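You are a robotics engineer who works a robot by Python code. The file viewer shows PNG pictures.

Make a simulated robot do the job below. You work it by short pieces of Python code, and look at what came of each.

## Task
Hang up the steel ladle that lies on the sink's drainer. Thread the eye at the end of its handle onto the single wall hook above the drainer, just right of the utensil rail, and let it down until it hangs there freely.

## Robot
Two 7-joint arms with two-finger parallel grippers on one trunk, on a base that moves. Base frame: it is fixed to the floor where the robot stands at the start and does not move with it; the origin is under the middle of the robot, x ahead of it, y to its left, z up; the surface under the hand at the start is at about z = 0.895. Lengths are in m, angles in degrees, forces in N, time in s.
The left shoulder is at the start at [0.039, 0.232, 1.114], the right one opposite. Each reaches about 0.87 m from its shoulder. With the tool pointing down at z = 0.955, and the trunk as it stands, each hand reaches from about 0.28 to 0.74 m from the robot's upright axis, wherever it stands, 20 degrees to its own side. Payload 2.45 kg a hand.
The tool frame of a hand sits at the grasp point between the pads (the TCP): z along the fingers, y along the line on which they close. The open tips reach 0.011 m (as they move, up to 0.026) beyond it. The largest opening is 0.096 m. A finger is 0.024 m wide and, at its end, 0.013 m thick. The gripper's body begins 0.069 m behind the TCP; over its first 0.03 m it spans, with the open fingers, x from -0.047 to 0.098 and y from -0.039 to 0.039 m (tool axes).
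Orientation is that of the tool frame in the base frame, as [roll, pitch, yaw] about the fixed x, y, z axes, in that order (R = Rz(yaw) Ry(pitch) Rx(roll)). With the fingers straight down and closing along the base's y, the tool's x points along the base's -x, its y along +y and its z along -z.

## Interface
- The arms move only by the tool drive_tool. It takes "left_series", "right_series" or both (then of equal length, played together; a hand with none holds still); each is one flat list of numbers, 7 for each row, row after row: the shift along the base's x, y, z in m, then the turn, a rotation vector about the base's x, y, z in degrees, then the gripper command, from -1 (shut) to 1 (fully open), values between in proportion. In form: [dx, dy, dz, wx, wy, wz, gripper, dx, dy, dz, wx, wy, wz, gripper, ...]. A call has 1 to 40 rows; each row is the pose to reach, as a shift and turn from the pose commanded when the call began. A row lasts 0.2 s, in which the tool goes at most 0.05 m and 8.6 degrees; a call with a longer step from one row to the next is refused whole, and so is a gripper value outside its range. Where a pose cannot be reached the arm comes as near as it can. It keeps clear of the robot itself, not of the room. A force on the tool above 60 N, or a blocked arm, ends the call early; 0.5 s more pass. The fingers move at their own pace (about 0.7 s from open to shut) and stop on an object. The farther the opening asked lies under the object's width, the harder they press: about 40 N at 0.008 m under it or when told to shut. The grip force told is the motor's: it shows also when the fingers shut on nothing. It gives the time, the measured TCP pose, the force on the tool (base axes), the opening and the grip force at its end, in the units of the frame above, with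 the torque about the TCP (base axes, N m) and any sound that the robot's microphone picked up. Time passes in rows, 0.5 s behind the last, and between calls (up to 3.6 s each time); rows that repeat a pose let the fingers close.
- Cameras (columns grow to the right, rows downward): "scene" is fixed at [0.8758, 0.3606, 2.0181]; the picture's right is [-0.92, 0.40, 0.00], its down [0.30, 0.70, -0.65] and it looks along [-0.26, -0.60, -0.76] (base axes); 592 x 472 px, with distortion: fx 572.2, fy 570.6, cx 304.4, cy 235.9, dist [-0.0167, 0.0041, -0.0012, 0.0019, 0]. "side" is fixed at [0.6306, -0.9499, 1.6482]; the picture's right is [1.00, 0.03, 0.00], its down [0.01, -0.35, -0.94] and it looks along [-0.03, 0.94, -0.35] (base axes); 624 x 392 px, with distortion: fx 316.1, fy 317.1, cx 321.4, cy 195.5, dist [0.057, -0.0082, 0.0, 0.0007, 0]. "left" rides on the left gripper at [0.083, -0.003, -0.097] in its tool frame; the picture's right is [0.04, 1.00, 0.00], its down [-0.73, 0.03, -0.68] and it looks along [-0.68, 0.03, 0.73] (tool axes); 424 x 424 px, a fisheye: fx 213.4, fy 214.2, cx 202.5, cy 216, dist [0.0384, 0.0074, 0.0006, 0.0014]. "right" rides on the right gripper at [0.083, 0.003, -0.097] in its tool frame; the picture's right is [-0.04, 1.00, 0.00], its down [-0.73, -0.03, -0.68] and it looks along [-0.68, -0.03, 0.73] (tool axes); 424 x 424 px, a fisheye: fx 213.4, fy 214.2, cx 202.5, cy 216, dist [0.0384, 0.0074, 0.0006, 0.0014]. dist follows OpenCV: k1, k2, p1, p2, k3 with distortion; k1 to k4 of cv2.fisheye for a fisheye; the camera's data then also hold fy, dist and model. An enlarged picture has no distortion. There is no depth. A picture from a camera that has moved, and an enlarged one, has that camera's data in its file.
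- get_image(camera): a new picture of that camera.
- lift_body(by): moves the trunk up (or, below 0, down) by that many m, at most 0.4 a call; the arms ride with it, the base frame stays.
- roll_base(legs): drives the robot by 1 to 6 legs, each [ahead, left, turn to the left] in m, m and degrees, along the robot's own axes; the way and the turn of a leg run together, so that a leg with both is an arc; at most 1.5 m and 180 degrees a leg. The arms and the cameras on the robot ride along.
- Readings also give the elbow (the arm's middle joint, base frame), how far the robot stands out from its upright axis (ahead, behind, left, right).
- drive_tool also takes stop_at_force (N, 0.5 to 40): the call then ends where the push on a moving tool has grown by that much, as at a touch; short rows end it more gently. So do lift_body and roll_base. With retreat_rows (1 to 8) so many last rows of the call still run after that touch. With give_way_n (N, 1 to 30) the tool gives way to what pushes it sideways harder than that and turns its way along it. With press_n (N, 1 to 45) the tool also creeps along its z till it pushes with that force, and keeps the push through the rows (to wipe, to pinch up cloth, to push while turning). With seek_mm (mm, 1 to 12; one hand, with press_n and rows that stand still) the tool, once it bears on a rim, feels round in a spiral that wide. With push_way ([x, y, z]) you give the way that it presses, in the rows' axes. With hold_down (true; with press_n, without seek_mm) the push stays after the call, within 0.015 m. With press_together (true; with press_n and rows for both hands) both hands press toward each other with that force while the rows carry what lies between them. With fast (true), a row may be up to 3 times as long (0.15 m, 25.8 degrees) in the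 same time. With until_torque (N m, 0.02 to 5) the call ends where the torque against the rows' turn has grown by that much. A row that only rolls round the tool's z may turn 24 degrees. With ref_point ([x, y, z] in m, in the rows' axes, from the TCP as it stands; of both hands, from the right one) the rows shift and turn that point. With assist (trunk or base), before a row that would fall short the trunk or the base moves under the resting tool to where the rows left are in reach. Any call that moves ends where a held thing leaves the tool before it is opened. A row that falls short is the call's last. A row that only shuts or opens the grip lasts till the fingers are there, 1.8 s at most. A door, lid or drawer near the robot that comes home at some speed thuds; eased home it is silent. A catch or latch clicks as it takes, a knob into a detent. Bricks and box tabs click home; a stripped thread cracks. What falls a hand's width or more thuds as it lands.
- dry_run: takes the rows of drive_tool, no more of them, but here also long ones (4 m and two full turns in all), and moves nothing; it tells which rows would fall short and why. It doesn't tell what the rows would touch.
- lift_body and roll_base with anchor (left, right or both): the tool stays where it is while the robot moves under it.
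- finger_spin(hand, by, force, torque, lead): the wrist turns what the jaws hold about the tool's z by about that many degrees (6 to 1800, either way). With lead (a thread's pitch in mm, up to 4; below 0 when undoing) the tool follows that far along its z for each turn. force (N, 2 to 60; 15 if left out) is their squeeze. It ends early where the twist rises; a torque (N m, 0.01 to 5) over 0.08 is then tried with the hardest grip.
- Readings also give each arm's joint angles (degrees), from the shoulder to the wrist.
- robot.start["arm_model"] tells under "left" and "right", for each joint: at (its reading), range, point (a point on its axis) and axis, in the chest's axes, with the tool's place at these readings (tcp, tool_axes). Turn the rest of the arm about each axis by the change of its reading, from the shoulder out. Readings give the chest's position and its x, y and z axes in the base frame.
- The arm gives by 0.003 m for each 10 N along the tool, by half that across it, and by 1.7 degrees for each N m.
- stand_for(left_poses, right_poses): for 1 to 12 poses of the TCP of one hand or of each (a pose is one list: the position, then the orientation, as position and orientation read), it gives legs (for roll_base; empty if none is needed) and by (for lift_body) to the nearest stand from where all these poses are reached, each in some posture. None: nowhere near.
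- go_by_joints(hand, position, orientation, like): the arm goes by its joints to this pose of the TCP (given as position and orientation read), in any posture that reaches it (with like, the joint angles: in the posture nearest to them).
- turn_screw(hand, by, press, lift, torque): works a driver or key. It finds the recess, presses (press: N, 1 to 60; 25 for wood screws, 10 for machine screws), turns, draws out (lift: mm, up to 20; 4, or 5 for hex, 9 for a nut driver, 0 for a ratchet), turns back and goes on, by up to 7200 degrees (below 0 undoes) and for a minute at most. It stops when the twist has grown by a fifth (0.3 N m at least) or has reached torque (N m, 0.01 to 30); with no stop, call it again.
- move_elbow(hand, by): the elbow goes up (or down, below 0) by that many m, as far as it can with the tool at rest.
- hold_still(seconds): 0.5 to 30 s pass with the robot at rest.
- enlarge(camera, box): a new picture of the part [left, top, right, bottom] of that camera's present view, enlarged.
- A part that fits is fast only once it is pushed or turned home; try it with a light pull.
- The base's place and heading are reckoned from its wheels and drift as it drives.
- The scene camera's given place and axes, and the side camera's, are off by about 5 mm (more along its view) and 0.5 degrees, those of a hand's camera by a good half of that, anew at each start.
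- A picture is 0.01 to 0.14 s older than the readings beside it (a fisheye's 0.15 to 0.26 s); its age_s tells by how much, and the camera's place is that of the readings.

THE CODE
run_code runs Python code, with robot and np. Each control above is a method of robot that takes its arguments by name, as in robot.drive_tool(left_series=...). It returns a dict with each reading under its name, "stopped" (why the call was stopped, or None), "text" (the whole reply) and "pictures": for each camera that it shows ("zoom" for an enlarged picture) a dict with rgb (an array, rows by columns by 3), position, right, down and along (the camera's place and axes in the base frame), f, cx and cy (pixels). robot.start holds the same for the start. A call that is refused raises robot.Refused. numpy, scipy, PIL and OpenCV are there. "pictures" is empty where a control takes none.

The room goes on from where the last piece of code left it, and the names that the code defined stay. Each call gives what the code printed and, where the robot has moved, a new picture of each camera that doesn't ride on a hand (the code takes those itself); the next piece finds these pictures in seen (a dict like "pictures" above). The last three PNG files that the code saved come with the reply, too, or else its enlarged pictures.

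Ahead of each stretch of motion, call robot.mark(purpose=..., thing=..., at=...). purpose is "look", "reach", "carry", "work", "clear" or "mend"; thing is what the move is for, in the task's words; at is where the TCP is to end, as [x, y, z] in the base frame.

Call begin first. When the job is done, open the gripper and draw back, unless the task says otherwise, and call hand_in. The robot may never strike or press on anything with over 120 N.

Request:
begin()

```text
The code runs in /workdir/runs/start0.
time: 0.0
left_position: [0.4447, 0.086, 0.9992]
left_orientation: [179.9, 0.0, -179.8]
left_force: [0.7, 0.4, 1.1]
left_torque: [0.02, 0.01, -0.01]
left_opening: 0.096
left_gripper_force: 0.1
left_joint angles: [85.3, 26.6, -61.7, 108.3, 88.5, -115.3, 79.1]
left_elbow: [0.3542, 0.3629, 1.0712]
right_position: [0.3677, -0.2647, 0.9979]
right_orientation: [179.9, 0.0, 179.9]
right_force: [-0.5, 0.0, 0.5]
right_torque: [0.0, -0.02, 0.0]
right_opening: 0.0961
right_gripper_force: 0.0
right_joint angles: [75.9, 59.5, -48.3, 129.3, 98.2, -115.2, 68.1]
right_elbow: [0.2271, -0.5171, 1.0707]
trunk travel left (down, up): [-0.282, 0.284]
robot x, y, heading: [0.0003, 0.0003, -0.3]
stands out: [0.492, 0.275, 0.434, 0.595]
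chest position: [0.0231, -0.0014, 1.1131]
chest axes: [[0.9954, 0.0001, -0.0956], [0.0, 1.0, 0.0013], [0.0956, -0.0013, 0.9954]]
at 0 s; pictures: scene, side
```

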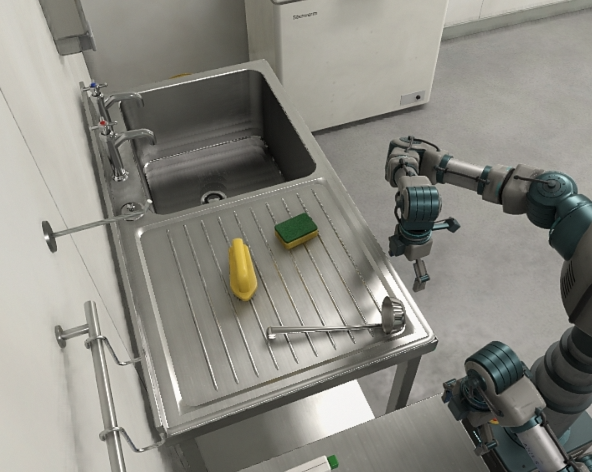

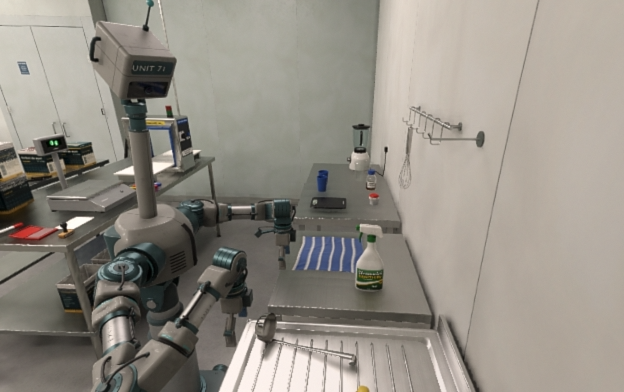

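```python
from PIL import Image
import cv2, json
print({k:(v if k not in('pictures',) else None) for k,v in robot.start.items() if k!='text'})
S0=robot.start['pictures']
for k,v in S0.items(): print(k,{a:b for a,b in v.items() if a!='rgb'})
def save(p,n): Image.fromarray(np.asarray(p['rgb']).astype(np.uint8)).save(n)
Z={}
def enl(name,cam,box):
    r=robot.enlarge(camera=cam,box=box); p=r['pictures']['zoom']; Z[name]=p; save(p,name+'.png'); print(name,p['rgb'].shape,{a:b for a,b in p.items() if a!='rgb'}); return p
enl('a','scene',[255,270,415,370]); enl('b','side',[245,300,365,380]); enl('c','scene',[30,180,170,270])
```

```text
{'stopped': None, 'time': 0.0, 'left_position': [0.4447, 0.086, 0.9992], 'left_orientation': [179.9, 0.0, -179.8], 'left_force': [0.7, 0.4, 1.1], 'left_torque': [0.02, 0.01, -0.01], 'left_opening': 0.096, 'left_gripper_force': 0.1, 'left_joint angles': [85.3, 26.6, -61.7, 108.3, 88.5, -115.3, 79.1], 'left_elbow': [0.3542, 0.3629, 1.0712], 'right_position': [0.3677, -0.2647, 0.9979], 'right_orientation': [179.9, 0.0, 179.9], 'right_force': [-0.5, 0.0, 0.5], 'right_torque': [0.0, -0.02, 0.0], 'right_opening': 0.0961, 'right_gripper_force': 0.0, 'right_joint angles': [75.9, 59.5, -48.3, 129.3, 98.2, -115.2, 68.1], 'right_elbow': [0.2271, -0.5171, 1.0707], 'trunk travel left (down, up)': [-0.282, 0.284], 'robot x, y, heading': [0.0003, 0.0003, -0.3], 'stands out': [0.492, 0.275, 0.434, 0.595], 'chest position': [0.0231, -0.0014, 1.1131], 'chest axes': [[0.9954, 0.0001, -0.0956], [0.0, 1.0, 0.0013], [0.0956, -0.0013, 0.9954]], 'pictures': None, 'arm_model': {'left': {'at': [85.35, 26.63, -61.68, 108.26, 88.5, -115.29, 79.12], 'range': [[-66.0, 170.0], [-23.0, 147.0], [-147.0, 147.0], [2.0, 144.0], [-164.0, 164.0], [-115.0, 115.0], [-172.0, 172.0]],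 'point': [[0.0153, 0.1628, 0.0007], [0.0153, 0.2338, 0.0006], [0.1071, 0.2799, -0.0065], [0.3343, 0.3636, -0.0097], [0.3772, 0.2791, 0.0375], [0.4049, 0.088, 0.1329], [0.4104, 0.0879, 0.0782]], 'axis': [[-0.0001, -1.0, 0.0013], [0.077, 0.0013, 0.997], [-0.8914, -0.448, 0.0694], [0.1442, -0.4253, -0.8935], [-0.1288, 0.8872, -0.443], [-0.977, -0.19, -0.0965], [-0.0985, 0.0011, 0.9951]], 'slides': [False, False, False, False, False, False, False], 'tcp': [0.4253, 0.0878, -0.0727], 'tool_axes': [[-0.9951, -0.0013, -0.0985], [-0.0012, 1.0, -0.0012], [0.0985, -0.0011, -0.9951]]}, 'right': {'at': [75.93, 59.5, -48.34, 129.34, 98.25, -115.16, 68.09], 'range': [[-66.0, 170.0], [-23.0, 147.0], [-147.0, 147.0], [2.0, 144.0], [-164.0, 164.0], [-115.0, 115.0], [-172.0, 172.0]], 'point': [[0.0152, -0.16, 0.0011], [0.0152, -0.231, 0.0012], [0.066, -0.3197, -0.0112], [0.2082, -0.5152, -0.0251], [0.2647, -0.443, 0.0278], [0.328, -0.2621, 0.126], [0.3335, -0.2621, 0.0713]], 'axis': [[-0.0001, -1.0, 0.0013], [-0.239, -0.0012, -0.971], [0.4927, -0.8619, -0.1202], [-0.3776, -0.3362, 0.8628], [0.294, 0.84, 0.456], [0.9231, -0.3733, 0.0924], [0.0993, -0.0008, -0.9951]], 'slides': [False, False, False, False, False, False, False], 'tcp': [0.3485, -0.2622, -0.0796], 'tool_axes': [[-0.9951, 0.0001, -0.0993], [0.0002, 1.0, -0.0008], [0.0993, -0.0008, -0.9951]]}}}
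scene {'position': array([0.8758, 0.3606, 2.0181]), 'right': array([-0.9178,  0.3971,  0.    ]), 'down': array([ 0.3015,  0.6967, -0.6509]), 'along': array([-0.2585, -0.5974, -0.7591]), 'f': 572.2, 'cx': 304.4, 'cy': 235.9, 'fy': 570.6, 'dist': array([-0.0167,  0.0041, -0.0012,  0.0019,  0.    ]), 'model': 'radial', 'age_s': 0.067}
right {'position': array([ 0.285 , -0.2622,  1.0952]), 'right': array([0.0396, 0.9992, 0.0015]), 'down': array([ 0.7339, -0.0302,  0.6787]), 'along': array([ 0.6782, -0.0258, -0.7344]), 'f': 213.4, 'cx': 202.5, 'cy': 216.0, 'fy': 214.2, 'dist': array([0.0384, 0.0074, 0.0006, 0.0014]), 'model': 'fisheye', 'age_s': 0.204}
left {'position': array([0.3628, 0.0828, 1.0952]), 'right': array([-0.0421,  0.9991,  0.0034]), 'down': array([0.7342, 0.0287, 0.6784]), 'along': array([ 0.6777,  0.031 , -0.7346]), 'f': 213.4, 'cx': 202.5, 'cy': 216.0, 'fy': 214.2, 'dist': array([0.0384, 0.0074, 0.0006, 0.0014]), 'model': 'fisheye', 'age_s': 0.226}
side {'position': array([ 0.6306, -0.9499,  1.6482]), 'right': array([0.9994, 0.0338, 0.    ]), 'down': array([ 0.0119, -0.3526, -0.9357]), 'along': array([-0.0316,  0.9352, -0.3528]), 'f': 316.1, 'cx': 321.4, 'cy': 195.5, 'fy': 317.1, 'dist': array([ 0.057 , -0.0082,  0.    ,  0.0007,  0.    ]), 'model': 'radial', 'age_s': 0.124}
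a (476, 592, 3) {'position': array([0.8758, 0.3606, 2.0181]), 'right': array([-0.9178,  0.3971,  0.    ]), 'down': array([ 0.3015,  0.6967, -0.6509]), 'along': array([-0.2585, -0.5974, -0.7591]), 'f': 2114.5, 'cx': 183.0, 'cy': -74.3, 'age_s': 0.067}
b (388, 624, 3) {'position': array([ 0.6306, -0.9499,  1.6482]), 'right': array([0.9994, 0.0338, 0.    ]), 'down': array([ 0.0119, -0.3526, -0.9357]), 'along': array([-0.0316,  0.9352, -0.3528]), 'f': 1585.5, 'cx': 393.5, 'cy': -518.0, 'age_s': 0.124}
c (476, 592, 3) {'position': array([0.8758, 0.3606, 2.0181]), 'right': array([-0.9178,  0.3971,  0.    ]), 'down': array([ 0.3015,  0.6967, -0.6509]), 'along': array([-0.2585, -0.5974, -0.7591]), 'f': 2393.8, 'cx': 1155.5, 'cy': 283.2, 'age_s': 0.067}
at 0 s; pictures: a.png, b.png, c.png
```

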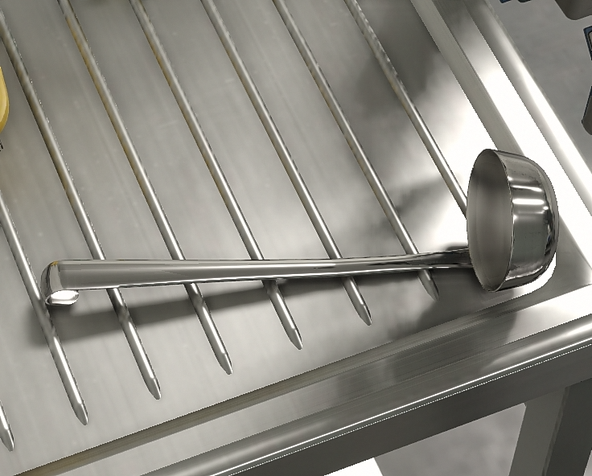

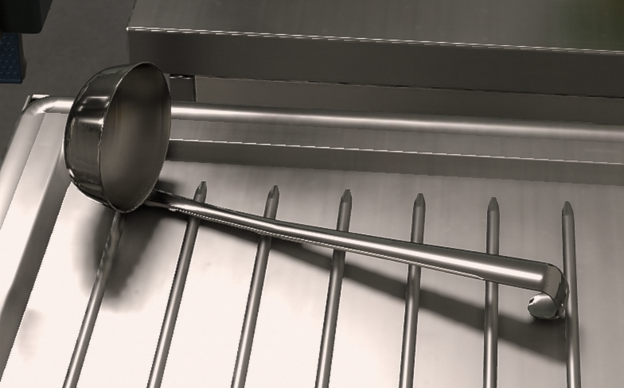

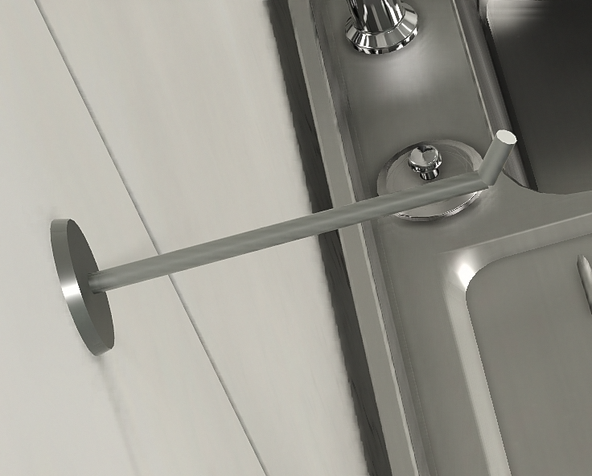

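```python
enl('d','scene',[255,315,300,351]); enl('e','side',[335,345,370,370]); enl('f','side',[400,100,500,170])
```

```text
d (476, 592, 3) {'position': array([0.8758, 0.3606, 2.0181]), 'right': array([-0.9178,  0.3971,  0.    ]), 'down': array([ 0.3015,  0.6967, -0.6509]), 'along': array([-0.2585, -0.5974, -0.7591]), 'f': 7506.2, 'cx': 650.0, 'cy': -1041.5, 'age_s': 0.067}
e (388, 624, 3) {'position': array([ 0.6306, -0.9499,  1.6482]), 'right': array([0.9994, 0.0338, 0.    ]), 'down': array([ 0.0119, -0.3526, -0.9357]), 'along': array([-0.0316,  0.9352, -0.3528]), 'f': 5083.1, 'cx': -180.6, 'cy': -2364.9, 'age_s': 0.124}
f (388, 624, 3) {'position': array([ 0.6306, -0.9499,  1.6482]), 'right': array([0.9994, 0.0338, 0.    ]), 'down': array([ 0.0119, -0.3526, -0.9357]), 'along': array([-0.0316,  0.9352, -0.3528]), 'f': 1767.5, 'cx': -396.3, 'cy': 527.8, 'age_s': 0.124}
at 0 s; pictures: d.png, e.png, f.png
```

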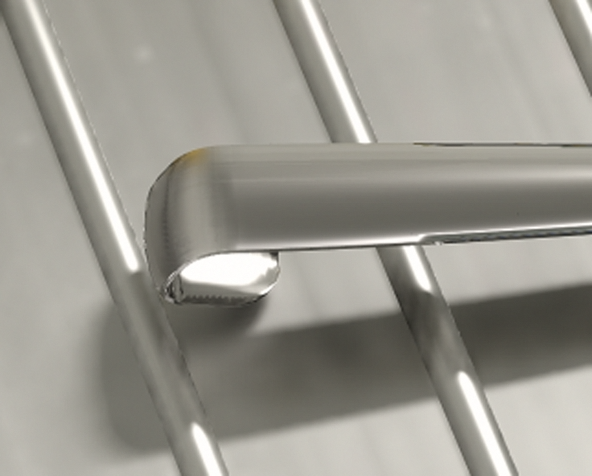

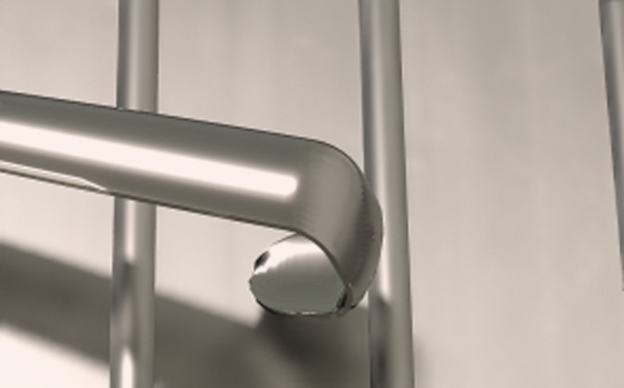

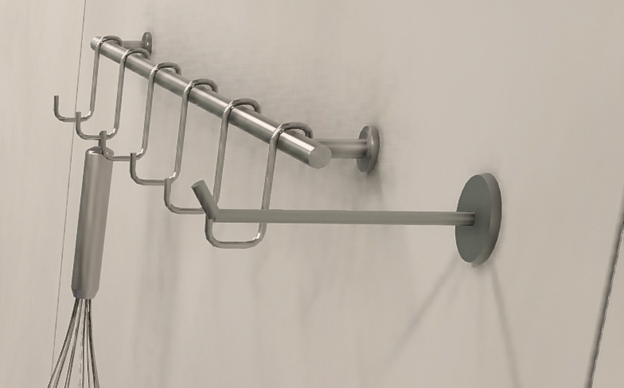

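```python
r=robot.get_image(camera='right'); R0=r['pictures']['right']; save(R0,'r0.png')
r=robot.get_image(camera='left'); L0=r['pictures']['left']; save(L0,'l0.png')
```

```text
at 0 s; pictures: r0.png, l0.png
```

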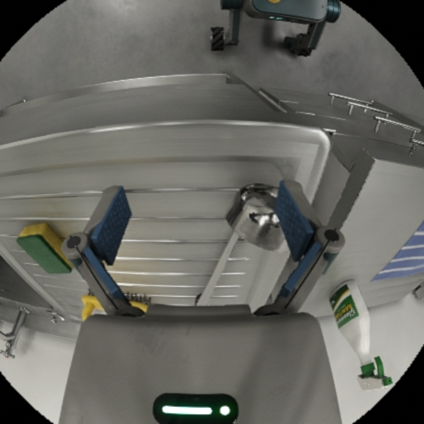

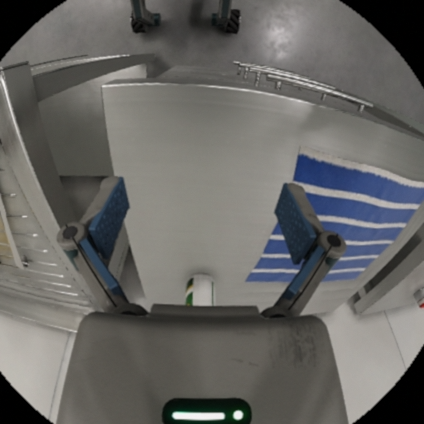

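```python
def ray(p,u,v):
    fx=p['f']; fy=p.get('fy',fx)
    K=np.array([[fx,0,p['cx']],[0,fy,p['cy']],[0,0,1.]])
    pt=np.array([[[u,v]]],float)
    if p.get('model')=='fisheye': x,y=cv2.fisheye.undistortPoints(pt,K,np.array(p['dist'],float))[0,0]
    elif p.get('model')=='radial': x,y=cv2.undistortPoints(pt,K,np.array(p['dist'],float))[0,0]
    else: x,y=(u-p['cx'])/fx,(v-p['cy'])/fy
    d=np.array(p['along'])+x*np.array(p['right'])+y*np.array(p['down'])
    return np.array(p['position'],float),d/np.linalg.norm(d)
def proj(p,X):
    X=np.atleast_2d(np.array(X,float)); d=X-np.array(p['position'])
    c=np.stack([d@p['right'],d@p['down'],d@p['along']],1)
    fx=p['f']; fy=p.get('fy',fx)
    K=np.array([[fx,0,p['cx']],[0,fy,p['cy']],[0,0,1.]])
    if p.get('model')=='fisheye':
        r=np.hypot(c[:,0],c[:,1]); th=np.arctan2(r,c[:,2]); k=p['dist']
        td=th*(1+k[0]*th**2+k[1]*th**4+k[2]*th**6+k[3]*th**8)
        return np.stack([fx*td*c[:,0]/r+p['cx'],fy*td*c[:,1]/r+p['cy']],1)
    if p.get('model')=='radial':
        return cv2.projectPoints(c,np.zeros(3),np.zeros(3),K,np.array(p['dist'],float))[0][:,0]
    return np.stack([fx*c[:,0]/c[:,2]+p['cx'],fy*c[:,1]/c[:,2]+p['cy']],1)
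def tri(*obs):
    A=np.zeros((3,3));b=np.zeros(3);rs=[]
    for p,u,v in obs:
        o,d=ray(p,u,v);M=np.eye(3)-np.outer(d,d);A+=M;b+=M@o;rs.append((o,d))
    X=np.linalg.solve(A,b)
    return X,[round(float(np.linalg.norm(np.cross(X-o,d))),4) for o,d in rs]
def onz(p,u,v,z):
    o,d=ray(p,u,v);return o+d*(z-o[2])/d[2]
np.set_printoptions(precision=4,suppress=True)
print('hook base',tri((Z['c'],93,282),(Z['f'],473,218)))
print('hook bend',tri((Z['c'],485,180),(Z['f'],215,216)))
print('hook tip',tri((Z['c'],506,137),(Z['f'],198,184)))
print('curl tip',tri((Z['d'],279,272),(Z['e'],250,283)))
print('handle end top',tri((Z['d'],222,198),(Z['e'],305,185)))
print('handle at bowl',tri((Z['a'],470,258),(Z['b'],152,198)))
print('bowl rim centre',tri((Z['a'],490,220),(Z['b'],137,138)))
for a,b in [((83,423),(567,202)),((158,398),(494,197)),((229,374),(420,192)),((299,349),(348,189)),((368,324),(276,185)),((436,299),(204,181))]:
    print('rib end',tri((Z['a'],*a),(Z['b'],*b)))
enl('g','right',[180,170,310,310]); enl('h','scene',[365,285,425,345]); enl('i','side',[248,308,298,348])
```

```text
hook base (array([ 0.9801, -0.169 ,  1.5014]), [0.0033, 0.0033])
hook bend (array([ 0.8695, -0.1637,  1.5012]), [0.0041, 0.0041])
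hook tip (array([ 0.8602, -0.164 ,  1.5152]), [0.0042, 0.0042])
curl tip (array([ 0.6769, -0.2752,  0.8985]), [0.0068, 0.0068])
handle end top (array([ 0.6853, -0.2777,  0.9243]), [0.0069, 0.0069])
handle at bowl (array([ 0.4494, -0.2023,  0.8999]), [0.0088, 0.0088])
bowl rim centre (array([ 0.4424, -0.199 ,  0.9429]), [0.0085, 0.0085])
rib end (array([ 0.7048, -0.1962,  0.897 ]), [0.0063, 0.0063])
rib end (array([ 0.6596, -0.1935,  0.8972]), [0.0072, 0.0072])
rib end (array([ 0.6146, -0.1909,  0.8972]), [0.0068, 0.0068])
rib end (array([ 0.5699, -0.1894,  0.897 ]), [0.0072, 0.0072])
rib end (array([ 0.525 , -0.1878,  0.8973]), [0.0074, 0.0074])
rib end (array([ 0.48  , -0.1863,  0.8978]), [0.0076, 0.0076])
g (424, 424, 3) {'position': array([ 0.285 , -0.2622,  1.0952]), 'right': array([0.0396, 0.9992, 0.0015]), 'down': array([ 0.7339, -0.0302,  0.6787]), 'along': array([ 0.6782, -0.0258, -0.7344]), 'f': 572.0, 'cx': 78.0, 'cy': 134.5, 'age_s': 0.204}
h (476, 592, 3) {'position': array([0.8758, 0.3606, 2.0181]), 'right': array([-0.9178,  0.3971,  0.    ]), 'down': array([ 0.3015,  0.6967, -0.6509]), 'along': array([-0.2585, -0.5974, -0.7591]), 'f': 4520.4, 'cx': -420.0, 'cy': -389.5, 'age_s': 0.067}
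i (388, 624, 3) {'position': array([ 0.6306, -0.9499,  1.6482]), 'right': array([0.9994, 0.0338, 0.    ]), 'down': array([ 0.0119, -0.3526, -0.9357]), 'along': array([-0.0316,  0.9352, -0.3528]), 'f': 3148.7, 'cx': 789.5, 'cy': -1107.1, 'age_s': 0.124}
at 0 s; pictures: g.png, h.png, i.png
```

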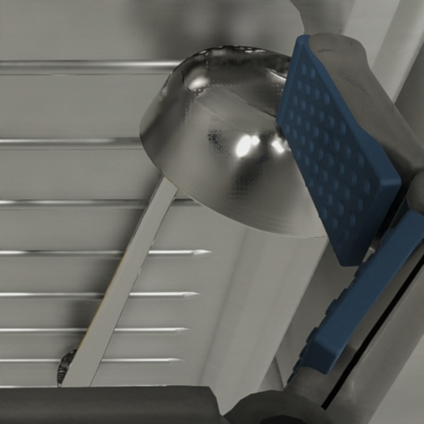

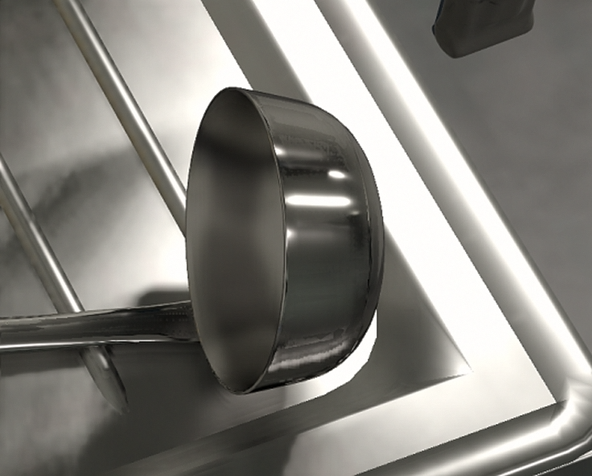

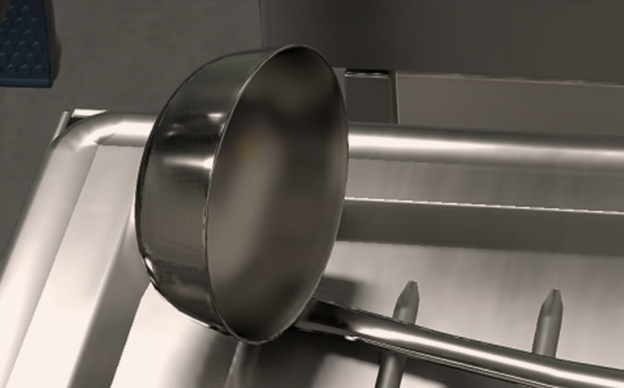

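```python
from scipy.spatial.transform import Rotation as Rot
def eul(R): return Rot.from_matrix(R).as_euler('xyz',degrees=True)
def Rm(e): return Rot.from_euler('xyz',e,degrees=True).as_matrix()
def rv(v): return Rot.from_rotvec(np.radians(v)).as_matrix()
def hangR(up,yaw):
    # tool z = +y, tool x = -z (camera below)
    R=np.array([[0,0,-1.],[ -1,0,0],[0,1,0]]).T
    R[:,1]=np.cross(R[:,2],R[:,0])
    return rv([0,0,-yaw])@rv([up,0,0])@R
for up in (5,20,35):
  for yaw in (0,10,20,30):
    r=robot.stand_for(right_poses=[[0.90,-0.175,1.385]+list(eul(hangR(up,yaw)))])
    print(up,yaw,r['text'])
enl('j','right',[190,0,350,80]); enl('k','left',[110,0,270,80]); enl('l','scene',[380,280,592,472])
```

```text
5 0 legs: [[0.075, -0.15, 0.0], [0.0, 0.0, 60.0]]
by: 0.2
5 10 legs: [[0.075, -0.15, 0.0], [0.0, 0.0, 60.0]]
by: 0.2
5 20 legs: [[0.075, -0.15, 0.0], [0.0, 0.0, 60.0]]
by: 0.2
5 30 legs: [[0.075, -0.15, 0.0], [0.0, 0.0, 60.0]]
by: 0.2
20 0 legs: [[0.075, -0.15, 0.0], [0.0, 0.0, 60.0]]
by: 0.2
20 10 legs: [[0.075, -0.15, 0.0], [0.0, 0.0, 60.0]]
by: 0.2
20 20 legs: [[0.075, -0.15, 0.0], [0.0, 0.0, 60.0]]
by: 0.2
20 30 legs: [[0.075, -0.15, 0.0], [0.0, 0.0, 60.0]]
by: 0.1
35 0 legs: [[0.075, -0.15, 0.0], [0.0, 0.0, 60.0]]
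by: 0.1
35 10 legs: [[0.075, -0.15, 0.0], [0.0, 0.0, 60.0]]
by: 0.1
35 20 legs: [[0.075, -0.15, 0.0], [0.0, 0.0, 60.0]]
by: 0.1
35 30 legs: [[0.075, -0.15, 0.0], [0.0, 0.0, 60.0]]
by: 0.1
j (424, 424, 3) {'position': array([ 0.285 , -0.2622,  1.0952]), 'right': array([0.0396, 0.9992, 0.0015]), 'down': array([ 0.7339, -0.0302,  0.6787]), 'along': array([ 0.6782, -0.0258, -0.7344]), 'f': 190.3, 'cx': 15.7, 'cy': 407.8, 'age_s': 0.204}
k (424, 424, 3) {'position': array([0.3628, 0.0828, 1.0952]), 'right': array([-0.0421,  0.9991,  0.0034]), 'down': array([0.7342, 0.0287, 0.6784]), 'along': array([ 0.6777,  0.031 , -0.7346]), 'f': 368.6, 'cx': 248.9, 'cy': 634.7, 'age_s': 0.226}
l (476, 592, 3) {'position': array([0.8758, 0.3606, 2.0181]), 'right': array([-0.9178,  0.3971,  0.    ]), 'down': array([ 0.3015,  0.6967, -0.6509]), 'along': array([-0.2585, -0.5974, -0.7591]), 'f': 1403.3, 'cx': -150.8, 'cy': -108.7, 'age_s': 0.067}
at 0 s; pictures: scene, side, j.png, k.png, l.png
```

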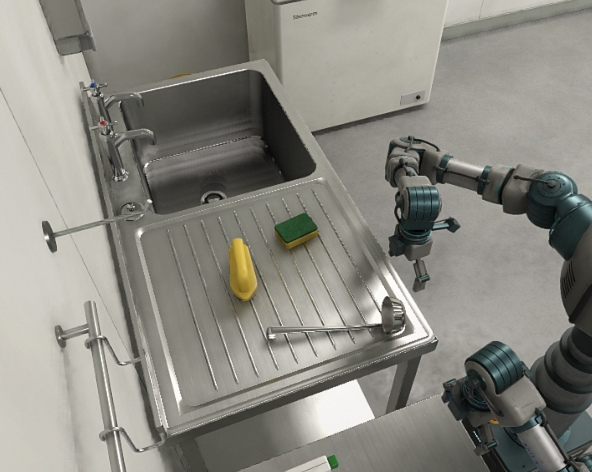

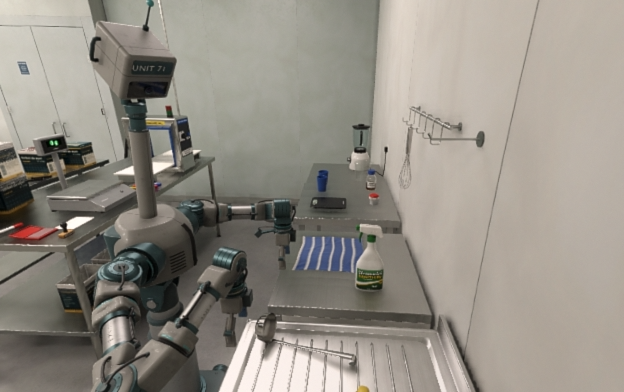

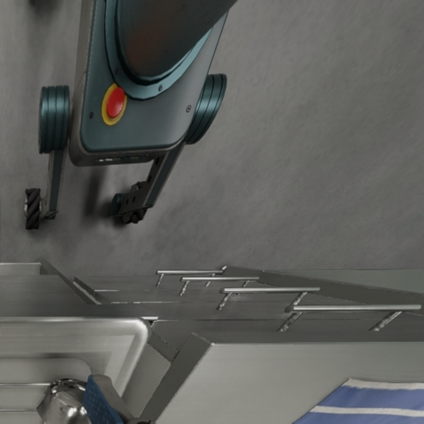

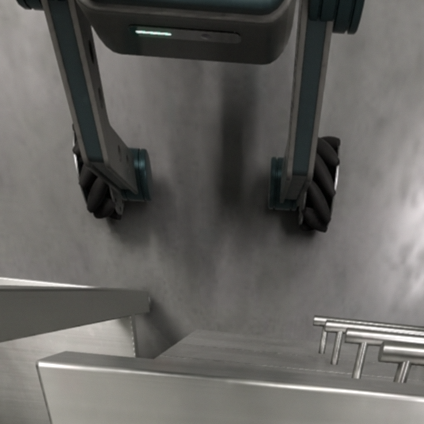

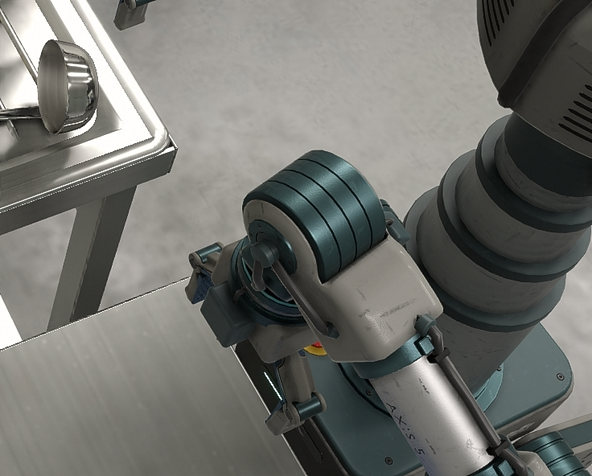

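```python
for n,(u,v) in dict(lw_front=(322,232),lw_out=(339,170),lw_back=(330,137),rw_front=(100,218),rw_out=(73,155),hipL=(362,15),hipR=(18,3)).items():
    print(n,onz(Z['k'],u,v,0.06),onz(Z['k'],u,v,0.3))
print('sink leg',onz(Z['k'],150,291,0),onz(Z['k'],150,312,0))
print('cab corner',onz(Z['k'],195,330,0))
print('drawer handle end',tri((Z['k'],313,321),(Z['j'],156,271)),tri((Z['k'],380,352),(Z['j'],292,308)))
print('table corner',tri((Z['k'],37,362),(Z['j'],212,342)))
print('sink corner',tri((Z['l'],176,148),(Z['j'],157,318)))
print('wheel R',tri((Z['k'],100,218),(Z['j'],32,229)),'wheel L',tri((Z['k'],317,232),(Z['j'],130,224)))
print('sink far corner',onz(S0['scene'],265,59,0.9))
print('rail end',tri((S0['scene'],89,303),(Z['f'],320,156)))
print('brush',onz(S0['scene'],245,300,0.93),onz(S0['scene'],238,240,0.95))
print('sponge',onz(S0['scene'],297,228,0.925))
print('spray base',onz(S0['side'],369,285,0.87),'top',tri((S0['side'],360,228),(S0['scene'],333,462)))
AM=robot.start['arm_model']
def fk(q,hand='right',full=False):
    m=AM[hand]; R=np.eye(3); t=np.zeros(3); pts=[]
    for i in range(7):
        a=np.array(m['axis'][i]); a=a/np.linalg.norm(a); p=np.array(m['point'][i])
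        pts.append(R@p+t)
        Ri=rv(a*(q[i]-m['at'][i])); t=R@(p-Ri@p)+t; R=R@Ri
    P=R@np.array(m['tcp'])+t; RR=R@np.array(m['tool_axes']).T
    return (P,RR,np.array(pts)) if full else (P,RR)
C0=np.array(robot.start['chest position']); CR0=np.array(robot.start['chest axes']).T
P,RR=fk(AM['right']['at']); print(C0+CR0@P, eul(CR0@RR))
```

```text
lw_front [0.2696 0.2216 0.06  ] [0.2912 0.1894 0.3   ]
lw_out [0.1946 0.2385 0.06  ] [0.2336 0.2024 0.3   ]
lw_back [0.1602 0.2159 0.06  ] [0.2072 0.185  0.3   ]
rw_front [ 0.2696 -0.1962  0.06  ] [ 0.2912 -0.1315  0.3   ]
rw_out [ 0.198  -0.2261  0.06  ] [ 0.2362 -0.1545  0.3   ]
hipL [0.0482 0.2426 0.06  ] [0.1211 0.2056 0.3   ]
hipR [ 0.0608 -0.2682  0.06  ] [ 0.1308 -0.1868  0.3   ]
sink leg [ 0.3663 -0.1284  0.    ] [ 0.4009 -0.1332  0.    ]
cab corner [ 0.4278 -0.0345  0.    ]
drawer handle end (array([0.3915, 0.1843, 0.3521]), [0.003, 0.003]) (array([0.3908, 0.1793, 0.7621]), [0.0016, 0.0016])
table corner (array([ 0.3935, -0.022 ,  0.8663]), [0.0014, 0.0014])
sink corner (array([ 0.3485, -0.123 ,  0.8991]), [0.0049, 0.0049])
wheel R (array([ 0.2747, -0.1951,  0.0681]), [0.0045, 0.0045]) wheel L (array([ 0.272 ,  0.2179, -0.004 ]), [0.0079, 0.0079])
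sink far corner [ 0.2966 -1.3272  0.9   ]
rail end (array([ 0.9548, -0.0461,  1.5093]), [0.0035, 0.0035])
brush [ 0.7069 -0.3719  0.93  ] [ 0.6664 -0.5323  0.95  ]
sponge [ 0.5103 -0.5315  0.925 ]
spray base [0.784  0.1141 0.87  ] top (array([0.7259, 0.0973, 1.1305]), [0.0108, 0.0108])
[ 0.3624 -0.2635  1.0002] [179.9717   0.2127 179.9927]
at 0 s; pictures: none, as the robot has not moved
```

```python
from PIL import ImageDraw
def overlay(p,pts,name,lines=None,r=2):
    im=Image.fromarray(np.asarray(p['rgb']).astype(np.uint8)).copy(); d=ImageDraw.Draw(im)
    if pts is not None and len(pts):
        for u,v in proj(p,pts): d.ellipse([u-r,v-r,u+r,v+r],outline=(255,0,0))
    for L in (lines or []):
        d.line([tuple(x) for x in proj(p,L)],fill=(0,255,0))
    im.save(name)
def tips(pos,ori,op,zt=0.011):
    R=Rm(ori); return np.array([np.array(pos)+R@[sx*0.012,sy*op/2,zt] for sy in(-1,1) for sx in (-1,1)])
st=robot.start
TR=tips(st['right_position'],st['right_orientation'],0.096); TL=tips(st['left_position'],st['left_orientation'],0.096)
enl('m','scene',[380,225,460,300]); enl('n','side',[205,300,265,355]); enl('o','side',[262,238,304,274])
overlay(Z['m'],TR,'m.png'); overlay(Z['n'],TR,'n.png'); overlay(Z['o'],TL,'o.png')
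print(TR,proj(Z['m'],TR),proj(Z['n'],TR),TL,proj(Z['o'],TL))
```

```text
m (476, 592, 3) {'position': array([0.8758, 0.3606, 2.0181]), 'right': array([-0.9178,  0.3971,  0.    ]), 'down': array([ 0.3015,  0.6967, -0.6509]), 'along': array([-0.2585, -0.5974, -0.7591]), 'f': 3619.3, 'cx': -435.1, 'cy': 68.8, 'age_s': 0.067}
n (388, 624, 3) {'position': array([ 0.6306, -0.9499,  1.6482]), 'right': array([0.9994, 0.0338, 0.    ]), 'down': array([ 0.0119, -0.3526, -0.9357]), 'along': array([-0.0316,  0.9352, -0.3528]), 'f': 2280.7, 'cx': 927.5, 'cy': -742.2, 'age_s': 0.124}
o (388, 624, 3) {'position': array([ 0.6306, -0.9499,  1.6482]), 'right': array([0.9994, 0.0338, 0.    ]), 'down': array([ 0.0119, -0.3526, -0.9357]), 'along': array([-0.0316,  0.9352, -0.3528]), 'f': 3433.6, 'cx': 728.2, 'cy': -458.8, 'age_s': 0.124}
[[ 0.3796 -0.3127  0.9868]
 [ 0.3556 -0.3127  0.9868]
 [ 0.3798 -0.2167  0.987 ]
 [ 0.3558 -0.2167  0.987 ]] [[ 83.0705 213.6831]
 [141.1078 193.2372]
 [216.2281 412.9086]
 [276.2587 390.5553]] [[302.8338 323.5219]
 [238.151  321.6901]
 [371.6919 136.6989]
 [313.2053 135.2049]] [[0.4569 0.0381 0.9881]
 [0.4329 0.038  0.9881]
 [0.4565 0.1341 0.9883]
 [0.4325 0.134  0.9883]] [[313.9283 330.5932]
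 [243.3477 329.3756]
 [351.598  180.7501]
 [286.0525 179.7011]]
at 0 s; pictures: m.png, n.png, o.png
```

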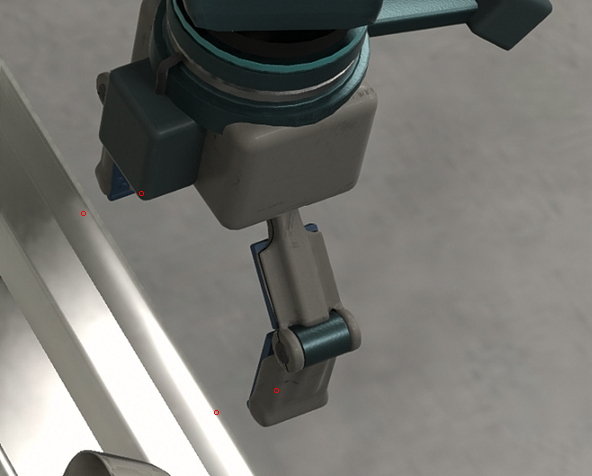

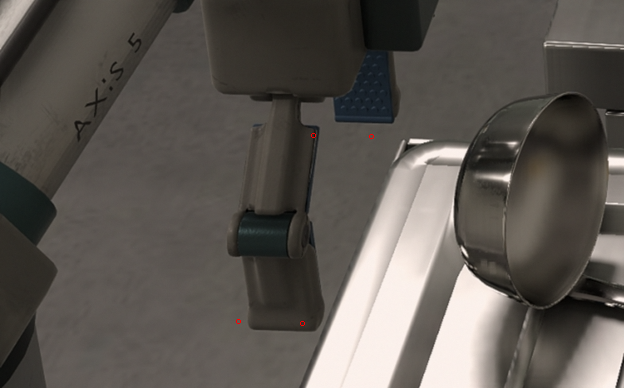

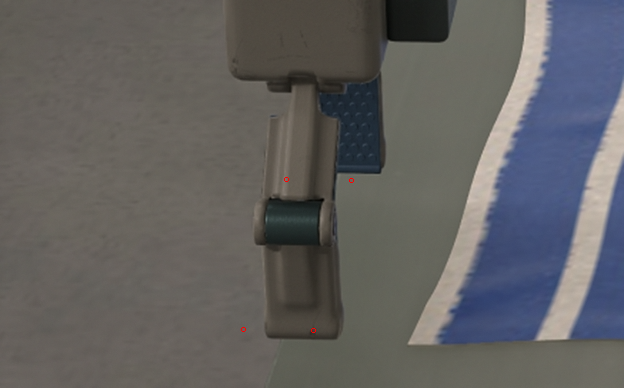

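```python
from scipy.optimize import least_squares
for k in 'acdhlm': Z[k]['cam']='scene'
for k in 'befino': Z[k]['cam']='side'
S0['scene']['cam']='scene'; S0['side']['cam']='side'
for p in (Z['g'],Z['j'],R0): p['cam']='right'
for p in (Z['k'],L0): p['cam']='left'
CAL={c:np.zeros(6) for c in('scene','side','right','left')}
def cor(p,cal=None):
    c=(cal or CAL)[p['cam']]; A=np.stack([p['right'],p['down'],p['along']],1)
    B=A@rv(c[3:]); q=dict(p); q['position']=np.array(p['position'])+A@c[:3]; q['right'],q['down'],q['along']=B.T; return q
known=[(Z['n'],393,123,TR[2],4),(Z['n'],334,121,TR[3],4),(Z['o'],381,173,TL[2],6),(Z['m'],112,199,TR[0],5),(Z['m'],248,402,TR[2],6),(Z['g'],301,35,TR[3],8),(Z['g'],276,117,TR[2],8)]
print(proj(Z['g'],TR))
feat={'hbase':[(Z['c'],93,282,3),(Z['f'],473,218,2)],'hbend':[(Z['c'],485,180,3),(Z['f'],215,216,2)],'htip':[(Z['c'],506,137,1),(Z['f'],198,184,1)],
'ctip':[(Z['d'],279,272,5),(Z['e'],250,283,5)]}
ra=[((83,423),(567,202)),((158,398),(494,197)),((229,374),(420,192)),((299,349),(348,189)),((368,324),(276,185)),((436,299),(204,181))]
for i,(a,b) in enumerate(ra): feat['rib%d'%i]=[(Z['a'],*a,1.5),(Z['b'],*b,1.5)]
for k,v in feat.items():
    if k.startswith('rib'): print(k,proj(Z['g'],tri(*[o[:3] for o in v])[0]))
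enl('p','right',[185,240,265,310]); Z['p']['cam']='right'
```

```text
[[-106.834   124.2639]
 [-134.2302   44.7372]
 [ 274.7858  113.4042]
 [ 296.0326   30.9125]]
rib0 [[187.8376 363.5571]]
rib1 [[197.7146 333.6387]]
rib2 [[208.8282 298.7372]]
rib3 [[220.0916 257.3337]]
rib4 [[234.0922 208.5322]]
rib5 [[251.0531 148.7603]]
p (424, 424, 3) {'position': array([ 0.285 , -0.2622,  1.0952]), 'right': array([0.0396, 0.9992, 0.0015]), 'down': array([ 0.7339, -0.0302,  0.6787]), 'along': array([ 0.6782, -0.0258, -0.7344]), 'f': 1042.4, 'cx': 90.9, 'cy': -96.2, 'age_s': 0.204}
at 0 s; pictures: p.png
```

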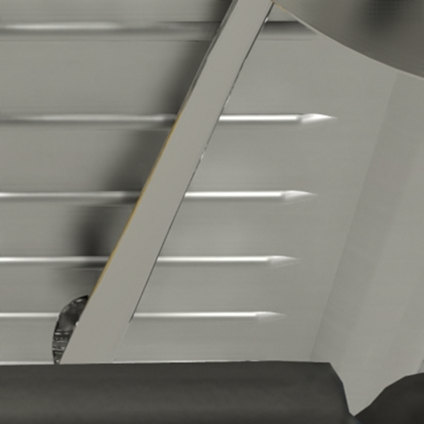

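```python
for i,uv in enumerate([(288,315),(301,260),(318,194),(338,117)]): feat['rib%d'%i].append((Z['p'],*uv,2))
def BA(cams=('scene','side','right')):
    global CAL,FX
    names=list(feat); X0=np.array([tri(*[(cor(o[0]),o[1],o[2]) for o in feat[n]])[0] for n in names])
    sig={'scene':[.004,.004,.008,.4,.4,.4],'side':[.004,.004,.008,.4,.4,.4],'right':[.002,.002,.004,.25,.25,.25]}
    def res(x):
        cal=dict(CAL); r=[]
        for i,c in enumerate(cams): cal[c]=x[6*i:6*i+6]; r+=list(cal[c]/sig[c])
        X=x[6*len(cams):].reshape(-1,3)
        for p,u,v,P,s in known: r+=list((proj(cor(p,cal),P)[0]-[u,v])/s)
        for n,P in zip(names,X):
            for p,u,v,s in feat[n]: r+=list((proj(cor(p,cal),P)[0]-[u,v])/s)
        return np.array(r)
    s=least_squares(res,np.r_[np.concatenate([CAL[c] for c in cams]),X0.ravel()],x_scale='jac')
    for i,c in enumerate(cams): CAL[c]=s.x[6*i:6*i+6]; print(c,CAL[c])
    FX=dict(zip(names,s.x[6*len(cams):].reshape(-1,3))); print('rms',np.sqrt(np.mean(s.fun**2)),'max',abs(s.fun).max())
    for n in names: print(n,FX[n])
BA()
def T(*obs): return tri(*[(cor(Z[k] if isinstance(k,str) else k),u,v) for k,u,v in obs])
print('handle end top',T(('d',222,198),('e',305,185)))
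print('handle at bowl',T(('a',470,258),('b',152,198)))
# bowl rim fit
rim_h=[(232,87),(205,125),(189,190),(187,240),(193,310),(212,370),(243,394),(268,362),(284,290),(285,230),(277,165),(257,108)]
rim_i=[(317,45),(340,70),(350,130),(345,200),(324,270),(290,325),(252,344),(224,325),(207,260),(211,185),(235,112),(275,62)]
def rimres(x):
    c=x[:3]; n=rv([0,0,x[3]])@rv([0,-x[4],0])@[1,0,0]; r=[]
    for k,L in(('h',rim_h),('i',rim_i)):
        for u,v in L:
            o,d=ray(cor(Z[k]),u,v); P=o+d*((c-o)@n)/(d@n); r.append(np.linalg.norm(P-c)-x[5])
    return r
s=least_squares(rimres,[0.44,-0.2,0.94,-17,0,0.045]); print('rim',s.x,np.abs(s.fun).max()); RIM=s.x
```

```text
scene [-0.0009  0.0003  0.005  -0.1782 -0.3562  0.0142]
side [-0.0004  0.0004 -0.0068 -0.0699 -0.408  -0.1769]
right [-0.0001 -0.0007  0.001   0.0847 -0.0087  0.0159]
rms 0.31862392965035996 max 1.0199621785152118
hbase [ 0.9809 -0.164   1.5023]
hbend [ 0.8702 -0.1595  1.5015]
htip [ 0.861  -0.1596  1.5156]
ctip [ 0.6787 -0.2773  0.8925]
rib0 [ 0.7064 -0.1975  0.8917]
rib1 [ 0.6609 -0.1958  0.8917]
rib2 [ 0.6157 -0.1939  0.8912]
rib3 [ 0.5706 -0.1924  0.8906]
rib4 [ 0.5256 -0.1912  0.8909]
rib5 [ 0.4803 -0.1901  0.8912]
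handle end top (array([ 0.6872, -0.2797,  0.9186]), [0.0004, 0.0004])
handle at bowl (array([ 0.4496, -0.2064,  0.8931]), [0.0012, 0.0012])
rim [  0.443   -0.2016   0.9369 -17.7139   9.0514   0.0424] 0.002980572661611197
at 0 s; pictures: none, as the robot has not moved
```

```python
enl('q','scene',[290,300,370,360]); Z['q']['cam']='scene'
enl('r','side',[285,325,365,375]); Z['r']['cam']='side'
A0=np.array([0.4496,-0.2064,0.8931]); A1=np.array([0.6872,-0.2797,0.9186])
h=(A1-A0)/np.linalg.norm(A1-A0); w=np.cross([0,0,1],h); w/=np.linalg.norm(w); n=np.cross(h,w)
print(h,w,n,np.linalg.norm(A1-A0))
def onplane(p,u,v,P0,N):
    o,d=ray(cor(p),u,v); return o+d*((P0-o)@N)/(d@N)
# curl edges: near edge in d is +w, near edge in e is -w
for hw in (0.009,0.010,0.011):
    print(hw)
    print(np.array([(onplane(Z['d'],u,v,A1+hw*w,w)-A1)@np.array([h,n]).T for u,v in [(400,245),(280,251),(220,252),(190,259),(172,273),(163,290),(172,302),(200,305),(240,305)]]).T)
    print(np.array([(onplane(Z['e'],u,v,A1-hw*w,w)-A1)@np.array([h,n]).T for u,v in [(100,193),(200,212),(292,229),(320,245),(340,272),(347,295),(335,314),(310,317),(280,313)]]).T)
```

```text
q (476, 592, 3) {'position': array([0.8758, 0.3606, 2.0181]), 'right': array([-0.9178,  0.3971,  0.    ]), 'down': array([ 0.3015,  0.6967, -0.6509]), 'along': array([-0.2585, -0.5974, -0.7591]), 'f': 4226.8, 'cx': 107.0, 'cy': -459.9, 'age_s': 0.067}
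r (388, 624, 3) {'position': array([ 0.6306, -0.9499,  1.6482]), 'right': array([0.9994, 0.0338, 0.    ]), 'down': array([ 0.0119, -0.3526, -0.9357]), 'along': array([-0.0316,  0.9352, -0.3528]), 'f': 2491.4, 'cx': 284.2, 'cy': -1002.9, 'age_s': 0.124}
[ 0.9506 -0.2933  0.102 ] [ 0.2948  0.9556 -0.    ] [-0.0975  0.0301  0.9948] 0.24995379573033094
0.009
[[-0.0299 -0.0097  0.0004  0.0054  0.0082  0.0094  0.0077  0.0029 -0.0039]
 [-0.0022 -0.0026 -0.0021 -0.004  -0.0082 -0.0136 -0.0177 -0.019  -0.0196]]
[[-0.0346 -0.0163  0.0003  0.0051  0.0084  0.0093  0.0068  0.0022 -0.0032]
 [-0.0017 -0.0014 -0.0009 -0.0032 -0.0084 -0.0133 -0.0182 -0.0201 -0.0207]]
0.01
[[-0.0297 -0.0095  0.0006  0.0055  0.0083  0.0096  0.0079  0.0031 -0.0037]
 [-0.0006 -0.0009 -0.0004 -0.0023 -0.0066 -0.0119 -0.016  -0.0173 -0.0179]]
[[-0.0342 -0.0159  0.0006  0.0055  0.0087  0.0096  0.0072  0.0026 -0.0029]
 [-0.0006 -0.0003  0.0002 -0.0021 -0.0073 -0.0122 -0.0171 -0.019  -0.0196]]
0.011
[[-0.0295 -0.0093  0.0007  0.0057  0.0085  0.0097  0.008   0.0032 -0.0036]
 [ 0.0011  0.0008  0.0012 -0.0006 -0.0049 -0.0103 -0.0143 -0.0156 -0.0162]]
[[-0.0338 -0.0156  0.001   0.0058  0.009   0.0099  0.0075  0.0029 -0.0025]
 [ 0.0005  0.0008  0.0013 -0.001  -0.0062 -0.0111 -0.016  -0.0179 -0.0184]]
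at 0 s; pictures: q.png, r.png
```

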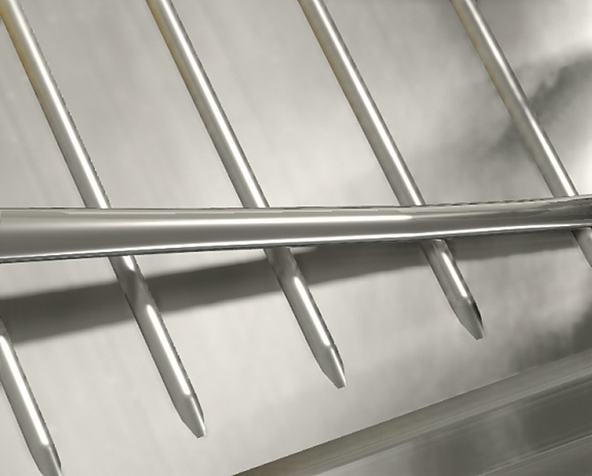

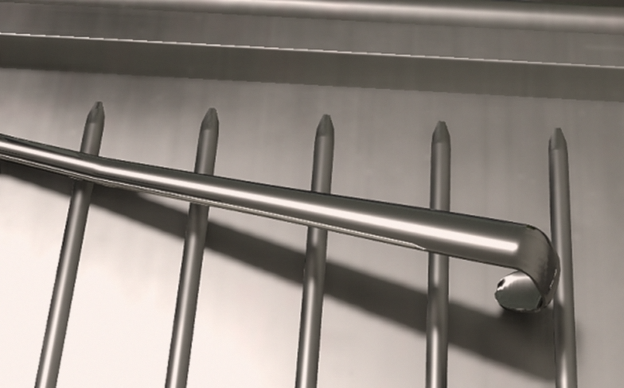

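```python
cq=[(0,236),(150,231),(300,227),(450,221)]
cr=np.array([(0,145),(50,158),(100,171),(150,181),(250,198),(350,217),(450,235),(510,244)])
for u,v in cq:
    best=min((T(('q',u,v),('r',uu,np.interp(uu,cr[:,0],cr[:,1]))) for uu in range(0,510,1)),key=lambda t:t[1][0])
    X=best[0]; print(X,(X-A1)@np.array([h,w,n]).T, proj(cor(Z['p']),X))
le=[(233,0),(205,62),(176,120),(140,195),(107,260),(82,315)]; re=[(274,3),(245,65),(218,120),(186,194),(157,260),(133,317)]
for a,b in zip(le,re):
    print((onplane(Z['p'],*a,A1,n)-A1)@np.array([h,w]).T,(onplane(Z['p'],*b,A1,n)-A1)@np.array([h,w]).T)
lo,hi=np.array(AM['right']['range']).T
def chest(bx,by,th,lift):
    Rz=rv([0,0,th]); return np.array([bx,by,lift])+Rz@C0, Rz@CR0
def ik(P,R,base,q0,wq=0.002):
    C,CR=chest(*base); Pl=CR.T@(P-C); Rl=CR.T@R
    def f(q):
        p,r=fk(q); return np.r_[(p-Pl)*1000,np.degrees(Rot.from_matrix(r@Rl.T).as_rotvec())*5,wq*(q-q0)]
    s=least_squares(f,np.clip(q0,lo+.01,hi-.01),bounds=(lo,hi)); return s.x,np.linalg.norm(s.fun[:3]),np.linalg.norm(s.fun[3:6])/5
q0=np.array(AM['right']['at'])
for beta in (0,10):
    Rg=rv(-w*beta)@np.stack([-h,w,-n],1)
    G=A1-0.11*h; Pg=G-0.015*Rg[:,2]
    print(beta,Pg,eul(Rg),Rg[:,2],ik(Pg,Rg,(0,0,0,0),q0))
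    d=Pg-np.array(st['right_position']); rr=np.degrees(Rot.from_matrix(Rg@Rm(st['right_orientation']).T).as_rotvec())
    print(robot.dry_run(right_series=list(d+[0,0,0.08])+list(rr)+[0]+list(d)+list(rr)+[0])['text'])
```

```text
[ 0.6485 -0.2678  0.9127] [-0.0409 -0.0001 -0.0017] [[114.6842 300.3699]]
[ 0.6051 -0.2546  0.9072] [-0.0865 -0.0002 -0.0026] [[150.1662 223.031 ]]
[ 0.5611 -0.2412  0.9012] [-0.1329 -0.0004 -0.0039] [[191.8198 130.9644]]
[ 0.517  -0.2274  0.8966] [-0.1794 -0.0002 -0.0037] [[242.3964  26.8924]]
[-0.1917 -0.008 ] [-0.1933  0.0036]
[-0.1667 -0.0078] [-0.1682  0.0041]
[-0.1408 -0.0085] [-0.1437  0.0041]
[-0.1034 -0.009 ] [-0.1072  0.0056]
[-0.0665 -0.0101] [-0.0703  0.0069]
[-0.0318 -0.0101] [-0.0345  0.0086]
0 [ 0.5812 -0.247   0.9223] [-180.        5.8554  162.8549] [ 0.0975 -0.0301 -0.9948] (array([  79.489 ,   38.9507,  -62.9752,   86.427 ,   71.0859, -102.7467,
         58.5304]), np.float64(7.462356263177569e-05), np.float64(6.820173599935657e-06))
every row is in reach
10 [ 0.5787 -0.2462  0.9218] [-180.       15.8554  162.8549] [ 0.2611 -0.0805 -0.962 ] (array([ 77.3129,  42.177 , -63.1669,  96.1863,  63.328 , -98.7691,
        63.2768]), np.float64(5.67000006595222e-05), np.float64(3.882161221869473e-06))
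every row is in reach
at 0 s; pictures: scene, side
```

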